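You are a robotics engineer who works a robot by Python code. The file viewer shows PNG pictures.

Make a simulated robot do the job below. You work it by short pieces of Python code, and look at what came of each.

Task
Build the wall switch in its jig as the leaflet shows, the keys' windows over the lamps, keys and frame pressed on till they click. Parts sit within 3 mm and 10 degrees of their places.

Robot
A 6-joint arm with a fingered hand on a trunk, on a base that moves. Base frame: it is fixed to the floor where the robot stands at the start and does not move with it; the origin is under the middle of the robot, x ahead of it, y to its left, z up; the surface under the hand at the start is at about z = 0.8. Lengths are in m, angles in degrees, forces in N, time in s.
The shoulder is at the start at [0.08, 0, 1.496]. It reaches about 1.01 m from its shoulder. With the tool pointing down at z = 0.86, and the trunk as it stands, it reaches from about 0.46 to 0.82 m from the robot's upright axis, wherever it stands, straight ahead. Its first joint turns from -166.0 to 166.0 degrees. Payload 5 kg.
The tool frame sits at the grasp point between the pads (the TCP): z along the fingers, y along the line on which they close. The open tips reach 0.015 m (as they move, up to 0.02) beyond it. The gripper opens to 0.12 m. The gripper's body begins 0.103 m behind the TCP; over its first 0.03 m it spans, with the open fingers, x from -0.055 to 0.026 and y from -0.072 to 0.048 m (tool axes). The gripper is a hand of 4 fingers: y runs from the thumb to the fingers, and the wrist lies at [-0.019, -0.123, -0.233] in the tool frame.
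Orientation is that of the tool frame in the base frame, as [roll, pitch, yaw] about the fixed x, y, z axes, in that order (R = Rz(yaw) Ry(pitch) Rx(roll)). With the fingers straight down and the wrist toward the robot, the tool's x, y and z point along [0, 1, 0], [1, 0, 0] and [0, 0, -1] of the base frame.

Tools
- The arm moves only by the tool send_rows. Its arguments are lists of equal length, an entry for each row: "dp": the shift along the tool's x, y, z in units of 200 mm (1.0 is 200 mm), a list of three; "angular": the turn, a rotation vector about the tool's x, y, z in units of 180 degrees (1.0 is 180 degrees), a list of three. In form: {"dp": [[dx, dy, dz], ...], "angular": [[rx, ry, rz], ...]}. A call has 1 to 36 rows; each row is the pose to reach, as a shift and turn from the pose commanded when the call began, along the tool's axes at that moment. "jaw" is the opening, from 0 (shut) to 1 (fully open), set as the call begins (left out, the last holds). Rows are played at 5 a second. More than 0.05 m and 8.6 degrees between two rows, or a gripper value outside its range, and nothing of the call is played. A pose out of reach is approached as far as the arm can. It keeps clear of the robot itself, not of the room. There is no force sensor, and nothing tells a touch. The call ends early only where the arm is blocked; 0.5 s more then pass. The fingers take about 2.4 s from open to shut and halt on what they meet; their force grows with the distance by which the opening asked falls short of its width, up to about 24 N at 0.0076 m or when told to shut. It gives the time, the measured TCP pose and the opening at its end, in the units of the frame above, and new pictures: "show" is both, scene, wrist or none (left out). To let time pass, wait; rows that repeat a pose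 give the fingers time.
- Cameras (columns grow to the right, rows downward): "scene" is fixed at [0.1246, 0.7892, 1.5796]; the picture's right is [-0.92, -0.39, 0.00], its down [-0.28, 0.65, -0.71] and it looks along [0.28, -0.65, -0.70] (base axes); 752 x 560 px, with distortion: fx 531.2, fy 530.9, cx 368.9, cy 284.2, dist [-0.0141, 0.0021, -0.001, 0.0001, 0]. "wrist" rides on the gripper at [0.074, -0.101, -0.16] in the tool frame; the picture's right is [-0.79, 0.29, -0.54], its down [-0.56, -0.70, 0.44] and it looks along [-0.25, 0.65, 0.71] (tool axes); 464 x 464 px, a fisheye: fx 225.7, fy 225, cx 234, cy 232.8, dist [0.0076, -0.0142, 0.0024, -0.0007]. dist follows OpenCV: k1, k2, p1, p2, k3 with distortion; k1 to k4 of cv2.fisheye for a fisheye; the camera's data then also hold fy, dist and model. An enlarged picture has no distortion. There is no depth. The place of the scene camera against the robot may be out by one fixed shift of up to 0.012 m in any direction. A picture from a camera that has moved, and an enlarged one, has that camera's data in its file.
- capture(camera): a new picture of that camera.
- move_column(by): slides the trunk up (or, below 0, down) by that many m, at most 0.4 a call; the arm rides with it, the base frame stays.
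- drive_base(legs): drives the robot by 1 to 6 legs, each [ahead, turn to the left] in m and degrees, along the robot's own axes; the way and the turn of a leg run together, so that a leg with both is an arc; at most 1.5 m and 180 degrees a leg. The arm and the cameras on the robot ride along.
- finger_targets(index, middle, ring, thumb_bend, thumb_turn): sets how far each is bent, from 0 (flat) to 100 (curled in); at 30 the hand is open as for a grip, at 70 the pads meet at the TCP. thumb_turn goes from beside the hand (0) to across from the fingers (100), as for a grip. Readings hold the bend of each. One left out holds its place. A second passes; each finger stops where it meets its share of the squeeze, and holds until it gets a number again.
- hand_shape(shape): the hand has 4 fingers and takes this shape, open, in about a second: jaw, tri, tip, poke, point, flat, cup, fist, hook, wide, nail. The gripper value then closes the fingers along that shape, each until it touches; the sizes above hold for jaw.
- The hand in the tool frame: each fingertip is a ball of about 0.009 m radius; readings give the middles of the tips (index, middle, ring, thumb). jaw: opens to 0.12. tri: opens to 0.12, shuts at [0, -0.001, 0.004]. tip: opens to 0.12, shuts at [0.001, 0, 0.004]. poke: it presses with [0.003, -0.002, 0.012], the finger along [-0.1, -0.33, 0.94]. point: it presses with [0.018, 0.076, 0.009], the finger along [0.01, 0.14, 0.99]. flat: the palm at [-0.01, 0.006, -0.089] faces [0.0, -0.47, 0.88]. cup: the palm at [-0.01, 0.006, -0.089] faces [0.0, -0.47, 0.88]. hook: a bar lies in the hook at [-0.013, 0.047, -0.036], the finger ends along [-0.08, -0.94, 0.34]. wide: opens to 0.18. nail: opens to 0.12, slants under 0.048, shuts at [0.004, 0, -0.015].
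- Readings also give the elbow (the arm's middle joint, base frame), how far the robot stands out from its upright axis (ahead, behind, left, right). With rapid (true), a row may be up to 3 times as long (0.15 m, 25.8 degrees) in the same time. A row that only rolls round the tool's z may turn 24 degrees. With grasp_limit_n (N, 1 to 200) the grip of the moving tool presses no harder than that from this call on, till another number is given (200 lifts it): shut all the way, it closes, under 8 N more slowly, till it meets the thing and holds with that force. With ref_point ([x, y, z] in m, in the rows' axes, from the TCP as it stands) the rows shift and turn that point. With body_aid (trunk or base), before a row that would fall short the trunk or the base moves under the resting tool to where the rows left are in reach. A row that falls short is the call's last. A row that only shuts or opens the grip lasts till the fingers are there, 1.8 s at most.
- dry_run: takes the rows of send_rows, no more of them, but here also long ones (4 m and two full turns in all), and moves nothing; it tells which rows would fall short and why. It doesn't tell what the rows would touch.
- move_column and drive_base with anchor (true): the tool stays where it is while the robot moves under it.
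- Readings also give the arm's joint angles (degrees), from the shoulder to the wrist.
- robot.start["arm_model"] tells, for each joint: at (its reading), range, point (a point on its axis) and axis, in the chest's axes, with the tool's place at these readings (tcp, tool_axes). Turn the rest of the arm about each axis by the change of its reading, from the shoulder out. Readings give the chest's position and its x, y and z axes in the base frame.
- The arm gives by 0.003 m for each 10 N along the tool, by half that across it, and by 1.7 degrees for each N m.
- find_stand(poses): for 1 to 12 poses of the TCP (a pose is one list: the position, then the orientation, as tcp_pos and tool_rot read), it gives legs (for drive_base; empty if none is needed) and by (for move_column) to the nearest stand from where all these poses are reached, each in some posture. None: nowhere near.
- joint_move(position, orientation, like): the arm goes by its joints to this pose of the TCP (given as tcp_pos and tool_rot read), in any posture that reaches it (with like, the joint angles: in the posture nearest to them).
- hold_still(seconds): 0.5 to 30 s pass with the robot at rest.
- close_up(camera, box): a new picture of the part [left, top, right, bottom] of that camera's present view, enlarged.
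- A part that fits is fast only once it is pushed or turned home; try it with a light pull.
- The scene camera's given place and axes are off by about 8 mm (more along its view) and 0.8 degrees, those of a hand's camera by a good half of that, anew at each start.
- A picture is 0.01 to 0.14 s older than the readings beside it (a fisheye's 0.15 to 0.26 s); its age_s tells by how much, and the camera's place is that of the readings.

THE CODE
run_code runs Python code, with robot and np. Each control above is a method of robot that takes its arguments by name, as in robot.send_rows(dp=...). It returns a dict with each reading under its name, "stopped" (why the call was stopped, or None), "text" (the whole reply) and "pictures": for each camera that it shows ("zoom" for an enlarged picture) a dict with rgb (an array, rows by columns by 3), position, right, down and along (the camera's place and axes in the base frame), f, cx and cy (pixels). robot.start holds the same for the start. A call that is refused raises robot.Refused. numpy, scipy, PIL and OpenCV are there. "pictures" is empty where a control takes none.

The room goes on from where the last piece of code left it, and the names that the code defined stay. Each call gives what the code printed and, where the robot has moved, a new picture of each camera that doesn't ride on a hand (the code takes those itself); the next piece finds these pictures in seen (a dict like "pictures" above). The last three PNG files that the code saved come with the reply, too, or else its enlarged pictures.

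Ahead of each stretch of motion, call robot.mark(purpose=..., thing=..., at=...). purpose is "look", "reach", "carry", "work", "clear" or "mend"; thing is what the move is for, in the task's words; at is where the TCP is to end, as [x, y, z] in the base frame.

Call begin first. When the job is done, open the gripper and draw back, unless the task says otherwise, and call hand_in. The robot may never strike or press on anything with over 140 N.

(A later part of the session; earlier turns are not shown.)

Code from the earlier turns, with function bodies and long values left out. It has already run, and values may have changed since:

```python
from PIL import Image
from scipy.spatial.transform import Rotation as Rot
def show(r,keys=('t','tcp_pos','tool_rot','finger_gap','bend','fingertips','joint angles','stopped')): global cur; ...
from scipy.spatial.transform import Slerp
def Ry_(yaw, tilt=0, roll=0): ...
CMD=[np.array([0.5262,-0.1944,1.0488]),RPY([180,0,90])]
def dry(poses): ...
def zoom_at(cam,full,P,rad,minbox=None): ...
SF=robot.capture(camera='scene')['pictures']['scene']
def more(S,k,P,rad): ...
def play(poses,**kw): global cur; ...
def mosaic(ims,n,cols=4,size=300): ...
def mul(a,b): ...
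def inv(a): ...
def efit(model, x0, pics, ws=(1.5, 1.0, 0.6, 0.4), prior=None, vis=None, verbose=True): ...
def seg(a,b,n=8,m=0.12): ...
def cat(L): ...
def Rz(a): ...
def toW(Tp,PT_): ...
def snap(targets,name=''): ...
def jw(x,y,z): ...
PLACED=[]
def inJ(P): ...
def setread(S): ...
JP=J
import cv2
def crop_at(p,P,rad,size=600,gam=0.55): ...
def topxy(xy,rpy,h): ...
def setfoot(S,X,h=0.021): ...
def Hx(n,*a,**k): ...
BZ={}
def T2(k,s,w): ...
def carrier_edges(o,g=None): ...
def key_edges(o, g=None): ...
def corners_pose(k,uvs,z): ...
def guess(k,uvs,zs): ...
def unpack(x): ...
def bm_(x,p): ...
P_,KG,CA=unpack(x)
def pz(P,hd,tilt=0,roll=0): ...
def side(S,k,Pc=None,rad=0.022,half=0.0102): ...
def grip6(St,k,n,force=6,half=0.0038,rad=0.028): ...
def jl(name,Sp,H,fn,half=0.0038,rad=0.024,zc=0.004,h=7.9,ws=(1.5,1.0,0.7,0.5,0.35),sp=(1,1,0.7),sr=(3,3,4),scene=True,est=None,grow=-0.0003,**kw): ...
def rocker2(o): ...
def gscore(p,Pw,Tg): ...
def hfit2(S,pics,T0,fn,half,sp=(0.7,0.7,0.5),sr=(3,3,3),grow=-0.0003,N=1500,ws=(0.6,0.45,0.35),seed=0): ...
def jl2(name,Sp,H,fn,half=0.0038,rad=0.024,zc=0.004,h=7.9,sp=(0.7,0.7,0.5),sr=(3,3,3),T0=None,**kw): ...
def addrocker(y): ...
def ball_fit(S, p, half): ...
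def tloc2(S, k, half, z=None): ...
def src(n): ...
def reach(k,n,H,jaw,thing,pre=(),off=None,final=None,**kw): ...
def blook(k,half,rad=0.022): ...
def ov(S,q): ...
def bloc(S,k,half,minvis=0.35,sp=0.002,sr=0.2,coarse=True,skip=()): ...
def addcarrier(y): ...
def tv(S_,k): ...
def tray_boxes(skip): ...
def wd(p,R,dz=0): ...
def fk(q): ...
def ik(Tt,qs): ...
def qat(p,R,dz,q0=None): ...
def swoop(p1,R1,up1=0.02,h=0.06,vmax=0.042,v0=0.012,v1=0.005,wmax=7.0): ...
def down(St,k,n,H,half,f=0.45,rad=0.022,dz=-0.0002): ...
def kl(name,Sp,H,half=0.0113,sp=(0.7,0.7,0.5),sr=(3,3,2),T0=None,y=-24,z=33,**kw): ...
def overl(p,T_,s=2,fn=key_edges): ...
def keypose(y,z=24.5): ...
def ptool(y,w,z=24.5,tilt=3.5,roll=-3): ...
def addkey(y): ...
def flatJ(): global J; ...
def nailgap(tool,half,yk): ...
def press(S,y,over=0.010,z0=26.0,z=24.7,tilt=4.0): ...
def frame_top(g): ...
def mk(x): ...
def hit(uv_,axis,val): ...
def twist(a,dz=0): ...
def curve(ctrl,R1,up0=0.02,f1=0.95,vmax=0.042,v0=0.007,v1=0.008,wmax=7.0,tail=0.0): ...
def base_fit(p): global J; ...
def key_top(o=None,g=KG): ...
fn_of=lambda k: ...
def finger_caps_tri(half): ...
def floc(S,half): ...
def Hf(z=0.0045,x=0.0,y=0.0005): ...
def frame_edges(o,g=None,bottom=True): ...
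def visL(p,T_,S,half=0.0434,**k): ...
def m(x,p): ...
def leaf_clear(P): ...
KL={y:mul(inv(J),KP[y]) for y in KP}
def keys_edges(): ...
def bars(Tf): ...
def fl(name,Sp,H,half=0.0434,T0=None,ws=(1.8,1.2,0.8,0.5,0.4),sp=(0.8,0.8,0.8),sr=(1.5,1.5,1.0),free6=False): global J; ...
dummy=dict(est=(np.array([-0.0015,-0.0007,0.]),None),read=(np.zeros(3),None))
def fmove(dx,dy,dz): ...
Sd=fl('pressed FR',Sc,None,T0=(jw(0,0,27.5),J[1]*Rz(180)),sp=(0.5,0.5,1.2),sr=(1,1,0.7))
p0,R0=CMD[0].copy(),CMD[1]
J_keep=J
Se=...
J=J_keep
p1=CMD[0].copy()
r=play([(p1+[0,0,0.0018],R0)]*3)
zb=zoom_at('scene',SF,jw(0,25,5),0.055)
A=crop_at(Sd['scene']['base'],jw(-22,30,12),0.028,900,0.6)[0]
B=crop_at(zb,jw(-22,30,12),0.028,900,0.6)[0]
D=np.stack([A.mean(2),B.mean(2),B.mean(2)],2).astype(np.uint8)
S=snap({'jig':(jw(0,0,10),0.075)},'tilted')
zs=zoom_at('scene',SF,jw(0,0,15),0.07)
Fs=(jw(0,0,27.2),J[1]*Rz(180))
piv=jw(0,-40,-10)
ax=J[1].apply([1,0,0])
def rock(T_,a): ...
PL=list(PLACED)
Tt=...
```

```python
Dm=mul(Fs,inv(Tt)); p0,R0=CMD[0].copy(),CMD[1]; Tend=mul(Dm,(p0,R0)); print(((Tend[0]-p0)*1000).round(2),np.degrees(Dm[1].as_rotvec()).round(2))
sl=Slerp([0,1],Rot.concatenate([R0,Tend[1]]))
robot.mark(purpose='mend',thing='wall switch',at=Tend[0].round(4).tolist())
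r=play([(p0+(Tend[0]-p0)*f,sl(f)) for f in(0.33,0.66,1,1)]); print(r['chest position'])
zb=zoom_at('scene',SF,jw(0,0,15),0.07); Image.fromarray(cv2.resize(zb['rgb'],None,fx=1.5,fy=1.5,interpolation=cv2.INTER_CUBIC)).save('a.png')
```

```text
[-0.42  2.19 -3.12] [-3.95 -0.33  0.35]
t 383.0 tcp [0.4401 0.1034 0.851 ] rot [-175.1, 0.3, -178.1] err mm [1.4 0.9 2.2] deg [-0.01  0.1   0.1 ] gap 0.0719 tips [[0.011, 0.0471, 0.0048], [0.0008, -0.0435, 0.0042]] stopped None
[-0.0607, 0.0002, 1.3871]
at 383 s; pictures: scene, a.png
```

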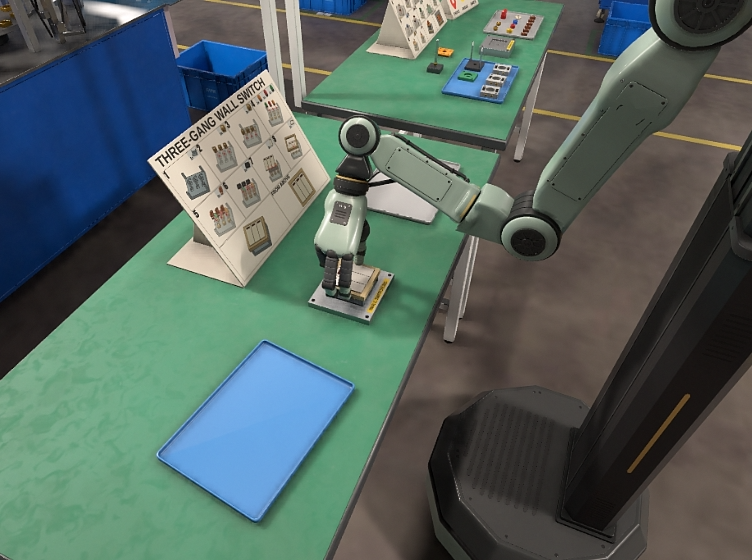

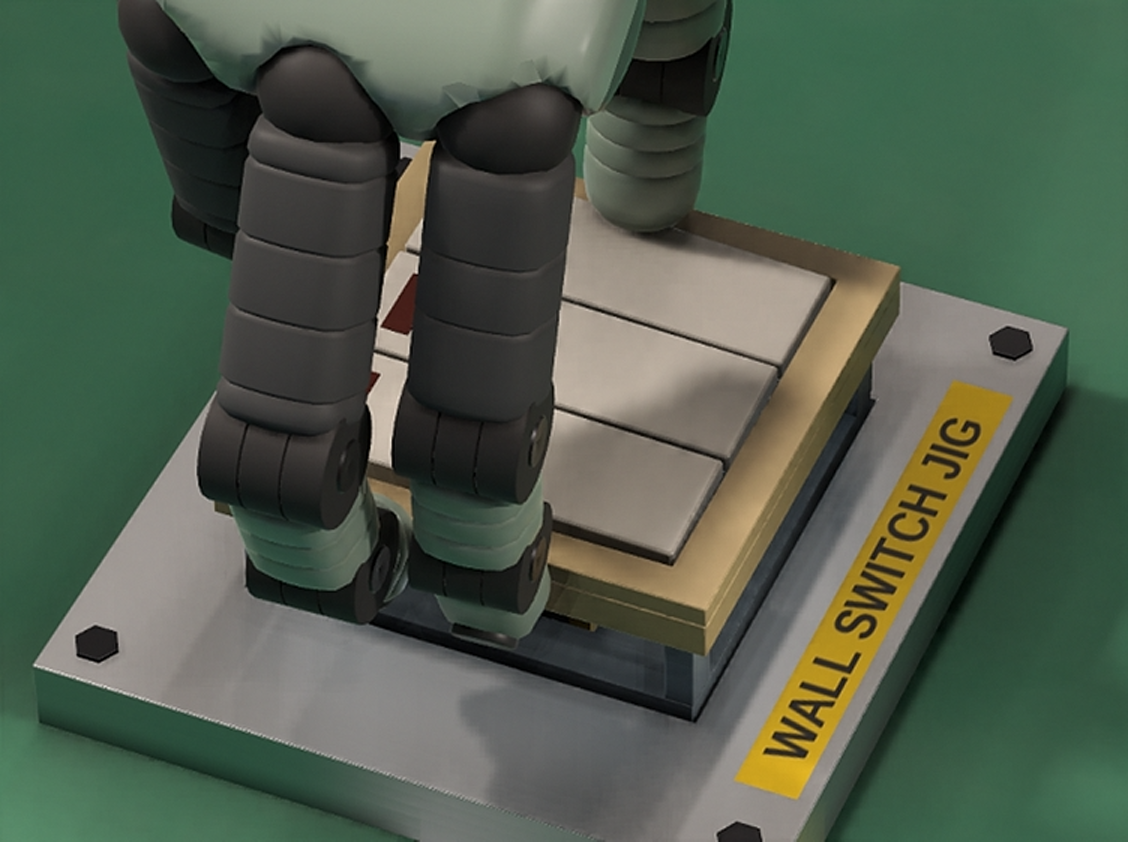

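```python
robot.mark(purpose='clear',thing='frame',at=(CMD[0]+[0,0,0.03]).round(4).tolist())
r=robot.finger_targets(index=35,middle=35); show(r,('t','tcp_pos','finger_gap','bend','fingertips','chest position','stopped'))
zb=zoom_at('scene',SF,jw(0,0,15),0.07); Image.fromarray(cv2.resize(zb['rgb'],None,fx=1.5,fy=1.5,interpolation=cv2.INTER_CUBIC)).save('a.png')
```

```text
{'t': 384.3, 'tcp_pos': [0.4402, 0.1026, 0.851], 'finger_gap': 0.0895, 'bend': [36.0, 36.0, 100.0, 44.0, 99.0], 'fingertips': [[0.0121, 0.0595, 0.0053], [-0.011, 0.0612, 0.0052], [-0.0322, -0.0063, -0.0756], [-0.0009, -0.045, 0.0038]], 'chest position': [-0.0606, -0.0001, 1.3871], 'stopped': None}
at 384 s; pictures: scene, a.png
```

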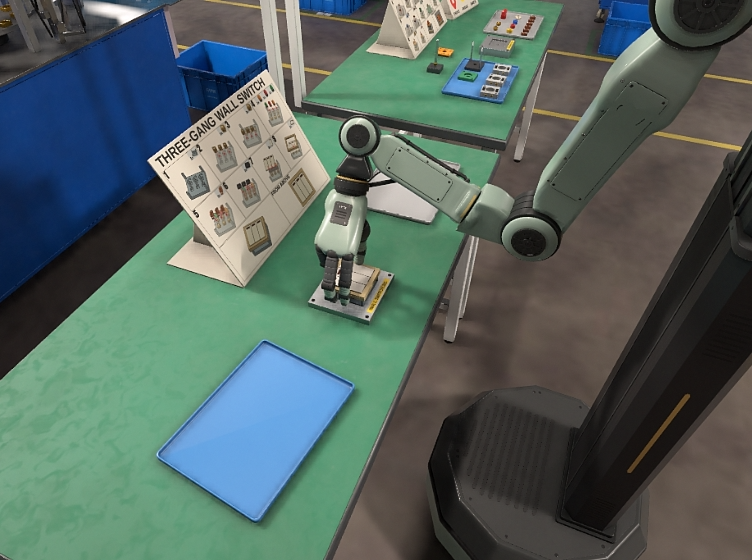

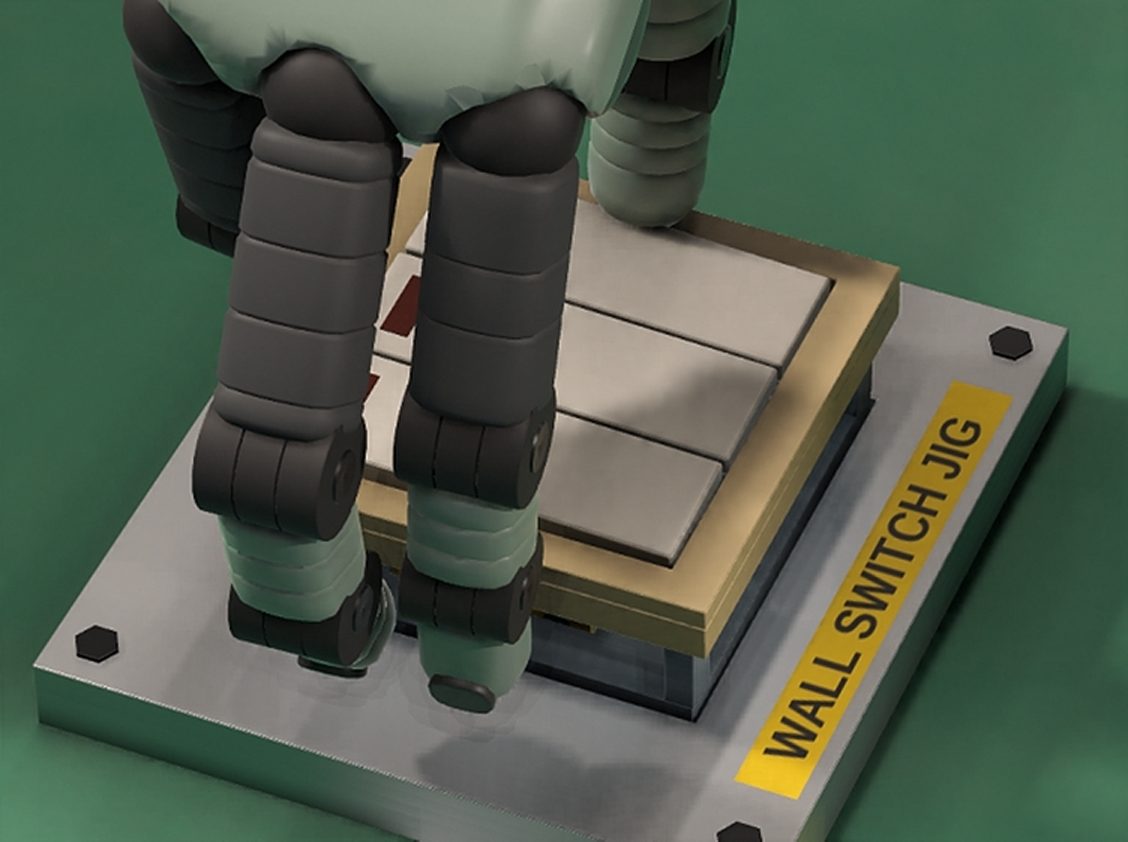

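```python
p0,R0=CMD[0].copy(),CMD[1]; goal=np.array([0.45,-0.02,0.93]); R1=Ry_(135)
P1=[(p0+[0,0,z],R0) for z in(0.004,0.010,0.019)]
keep=(CMD[0].copy(),CMD[1]); CMD[0]=P1[-1][0].copy(); P2=curve([CMD[0]+[0,-0.01,0.035],goal+[0,0.04,0],goal],R1,up0=0.004,f1=1.0,v0=0.012,v1=0.01); CMD[0]=keep[0]
d=dry(P1+P2); print(d); assert d.startswith('every row')
robot.mark(purpose='clear',thing='wall switch',at=goal.tolist())
play(P1); r=play(P2+[P2[-1]],jaw=1.0); print(r['joint angles'],r['finger_gap'])
zj=zoom_at('scene',SF,JP[0]+[0,0,0.015],0.068); BZ['final']=zj
Image.fromarray(cv2.resize((np.clip((zj['rgb']/255.)**0.8,0,1)*255).astype(np.uint8),None,fx=2,fy=2,interpolation=cv2.INTER_CUBIC)).save('a.png')
Sf=snap({'jig':(jw(0,0,15),0.075)},'final'); Image.fromarray(cv2.resize(Sf['z']['jig']['rgb'],None,fx=2,fy=2,interpolation=cv2.INTER_CUBIC)).save('b.png')
```

```text
every row is in reach
fingertips at the last pose, as now bent (base frame): [[0.484, 0.03, 0.924], [0.502, 0.015, 0.924], [0.47, -0.048, 1.005], [0.419, -0.052, 0.925]]
t 385.4 tcp [0.4388 0.1012 0.8684] rot [-175.2, 0.3, -178.3] err mm [ 0.1 -1.3  0.6] deg [ 0.09  0.11 -0.09] gap 0.0914 tips [[0.009, 0.0613, 0.0049], [-0.0009, -0.045, 0.0038]] stopped None
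t 387.6 tcp [ 0.4516 -0.0202  0.9282] rot [-180.0, -0.2, 135.0] err mm [ 1.6 -0.2 -1.8] deg [ 0.14  0.14 -0.  ] gap 0.1145 tips [[0.011, 0.0697, 0.0039], [-0.0001, -0.0698, 0.0024]] stopped None
[18.8, 6.5, 0.0, 120.7, 34.2, -105.8, -47.8] 0.1145
at 388 s; pictures: scene, a.png, b.png
```

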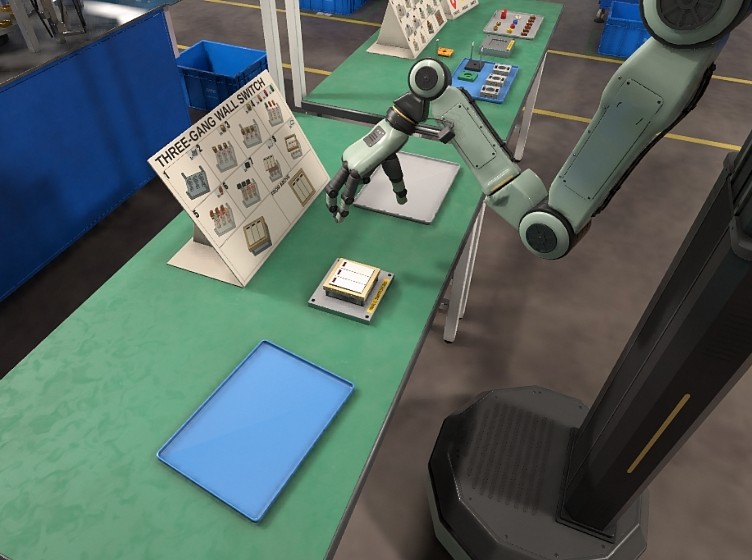

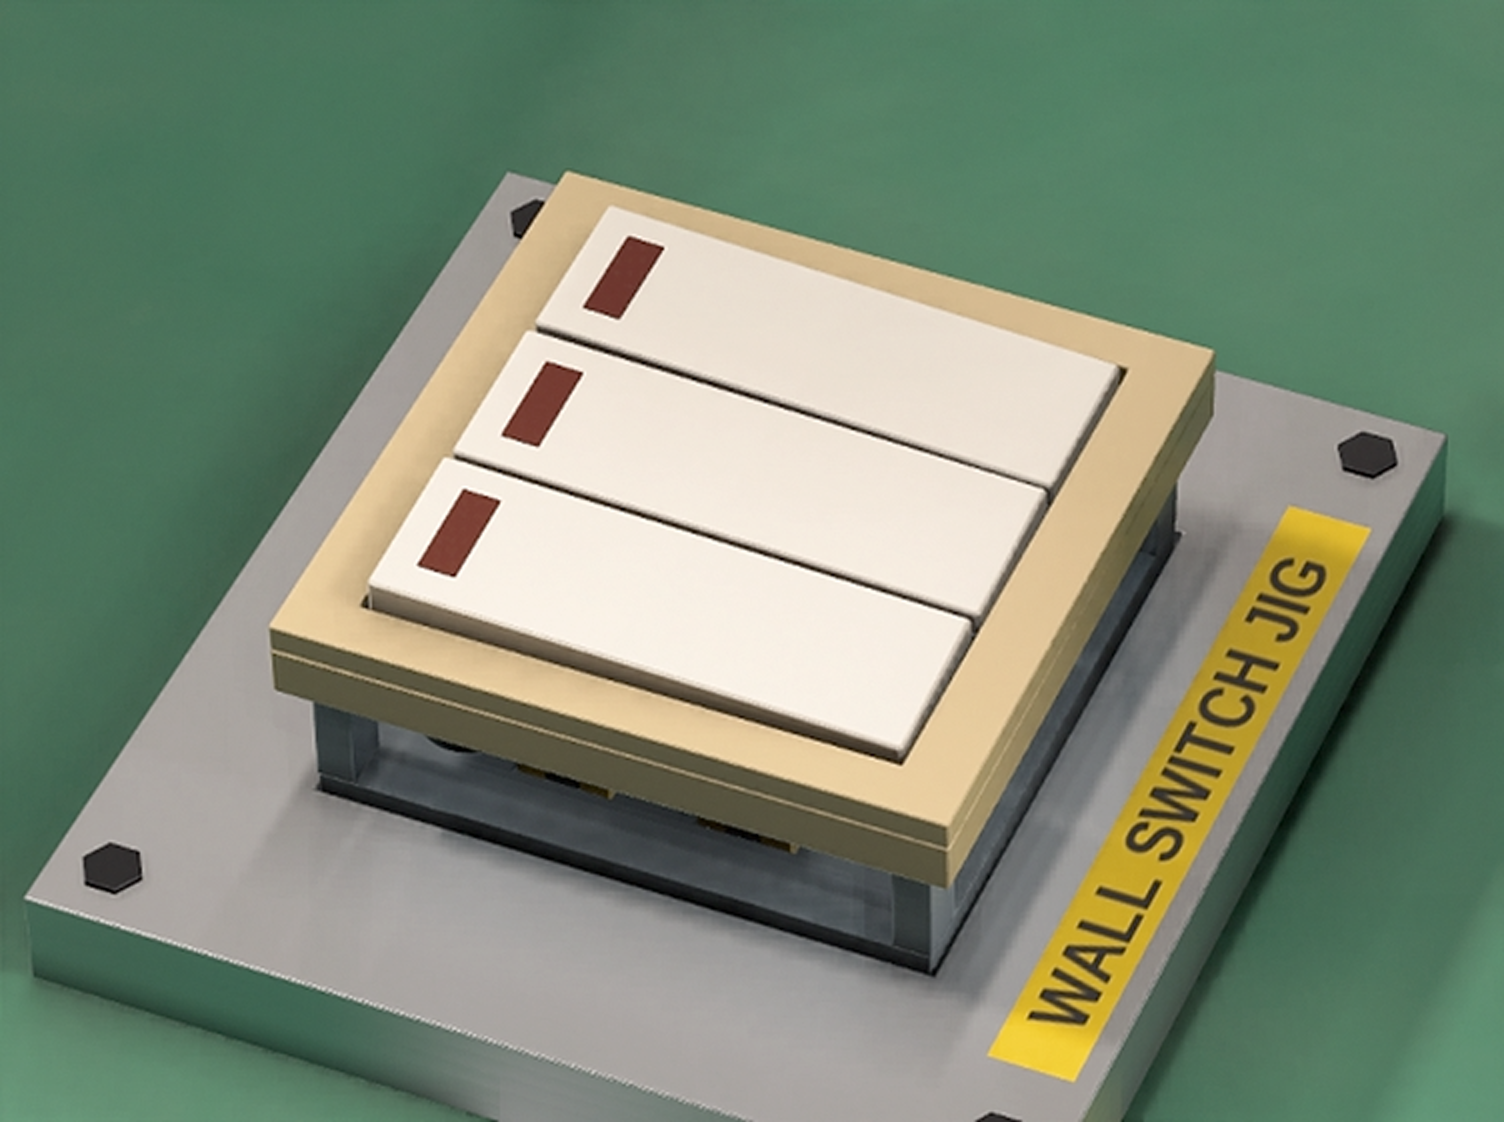

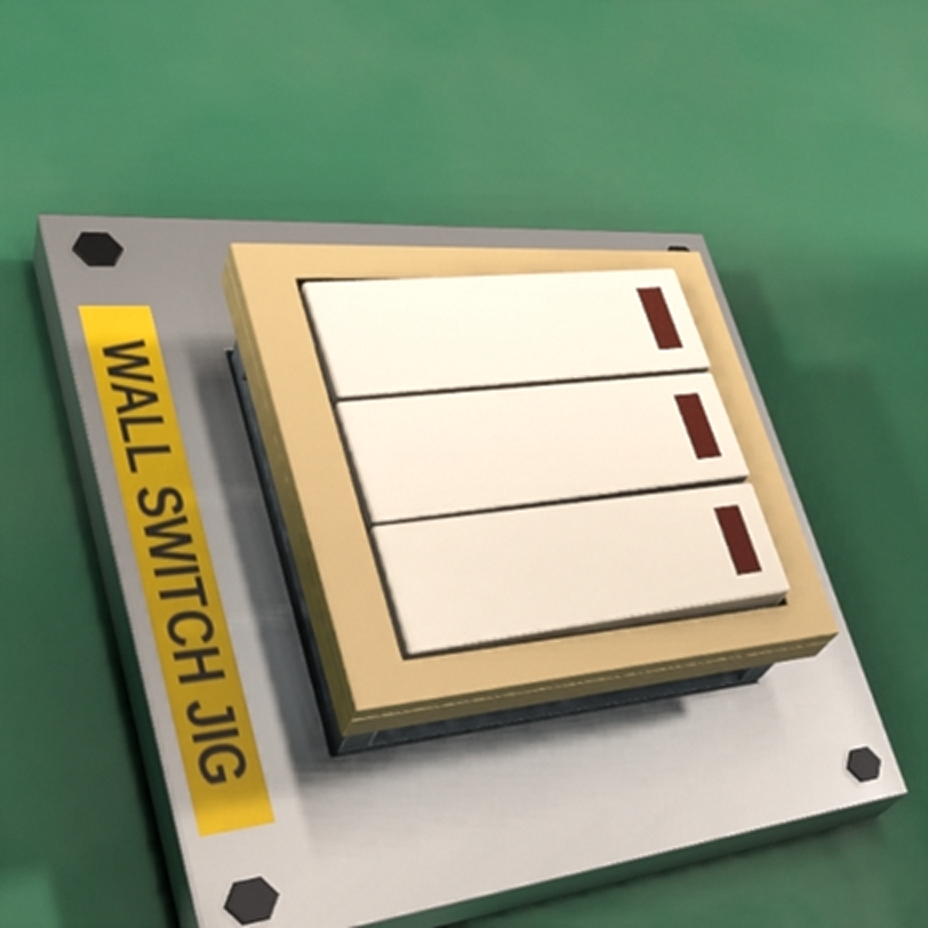

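```python
J=mul(JP,(np.array([0.0002,0.0,0]),Rz(0.3)))
Sz=fl('final',dummy,None,half=0.06,T0=(jw(0,0,27.2),J[1]*Rz(180)),sp=(0.5,0.5,0.8),sr=(0.7,0.7,0.7),ws=(2.5,1.8,1.2,0.8,0.5,0.4))
print('frame against the jig plate',(JP[1].inv().apply(Sz['T'][0]-JP[0])*1000).round(2),np.degrees((Sz['T'][1]*(JP[1]*Rz(180)).inv()).as_rotvec()).round(2))
pics=[Sz['z']['fr'],Sz['scene']['fr']]
g=KG; L,W=g['L']/2,g['W']/2; zt=lambda x:g['t0']+(g['t1']-g['t0'])*(x+L)/(2*L); E=[]
for s in(1,-1):
    x=g['wx']+s*g['wa']/2; E.append(seg([x,-g['wb']/2,zt(x)],[x,g['wb']/2,zt(x)],10)); xa,xb=g['wx']-g['wa']/2,g['wx']+g['wa']/2
    E.append(seg([xa,s*g['wb']/2,zt(xa)],[xb,s*g['wb']/2,zt(xb)],6))
Wn=cat(E)
for y in(-24,0,24):
    T0=mul(J,KL[y]); x=efit(lambda x,p:toW((T0[0]+x,T0[1]),Wn),np.zeros(3),pics,ws=(1.2,0.8,0.5,0.35),verbose=False); print('key',y,inJ(T0[0]+x).round(2))
```

```text
fit n [194, 68, 99, 56, 78] med mm 0.05 inl 0.98
  vs cmd [ 0.06 -0.1  -0.43] [0.1  0.03 0.41] vs read [-1.15  0.32  1.05] [-0.1  -0.15  0.43]
  base in jig [ 0.42 -0.47  0.28] [-0.  0.  0.]
  fit n [166, 164] med mm 0.032 inl 1.0
frame [ 0.11 -0.04 26.92] [0.  0.  0.1]
in tool [92.51 75.44 87.04] [-179.9   -0.   -45.9]
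frame in base [-0.11  0.04 26.92] [-0.05 -0.01  0.15]
frame against the jig plate [ 0.31 -0.43 27.2 ] [-0.05 -0.    0.18]
key -24 [ -0.11 -23.89  24.59]
key 0 [-0.06  0.16 24.57]
key 24 [-0.05 24.1  24.59]
at 388 s; pictures: a.png
```

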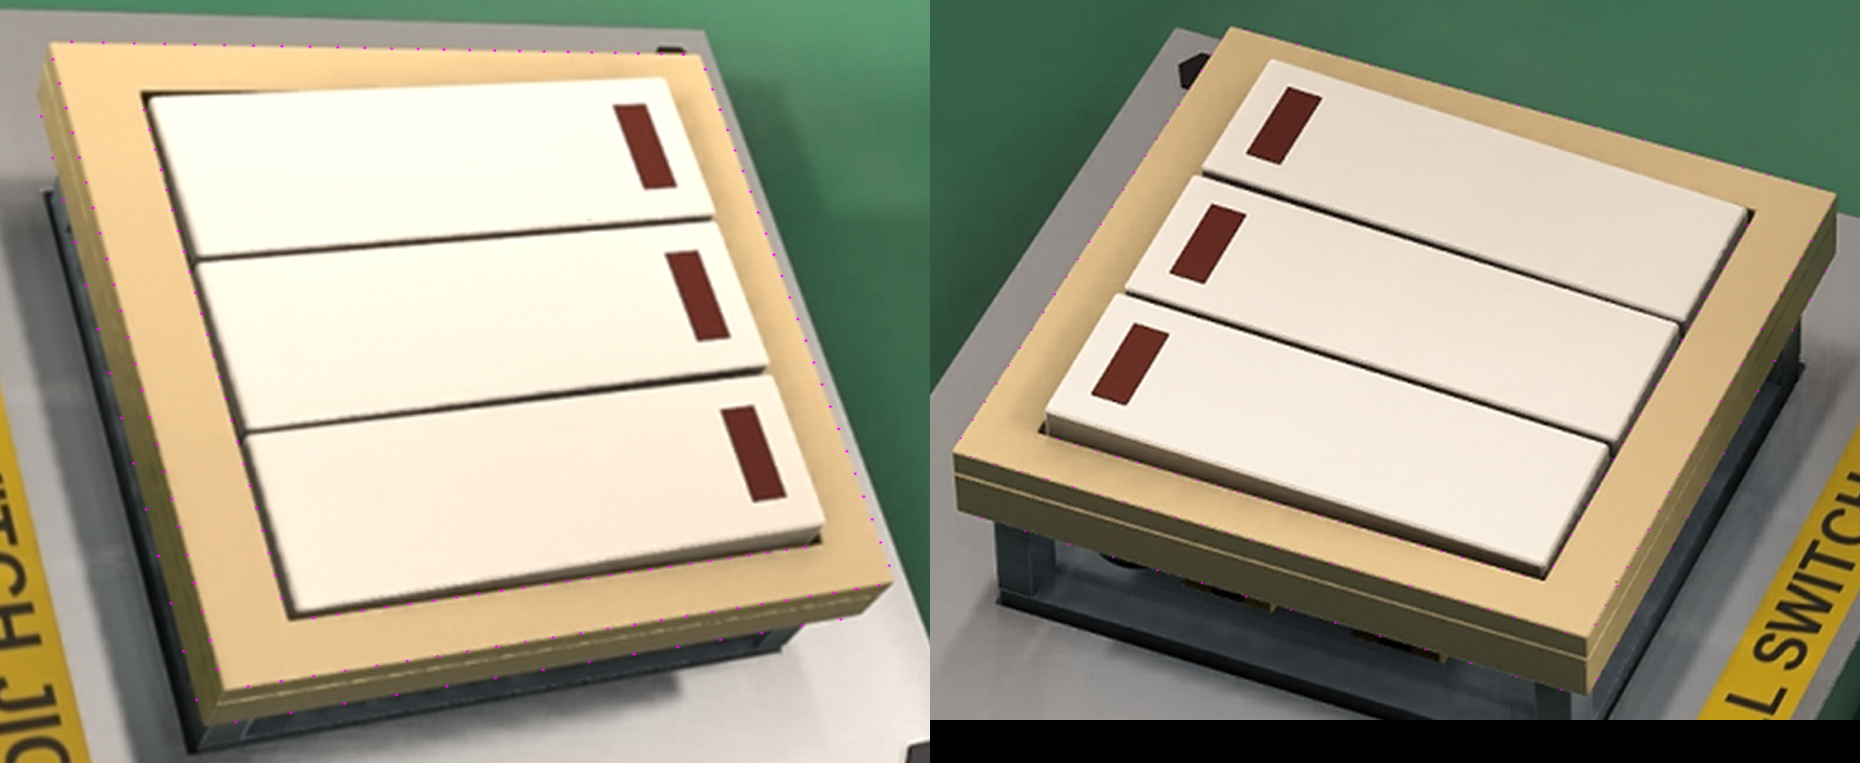

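Request:
hand_in()

```text
Handed in.
```

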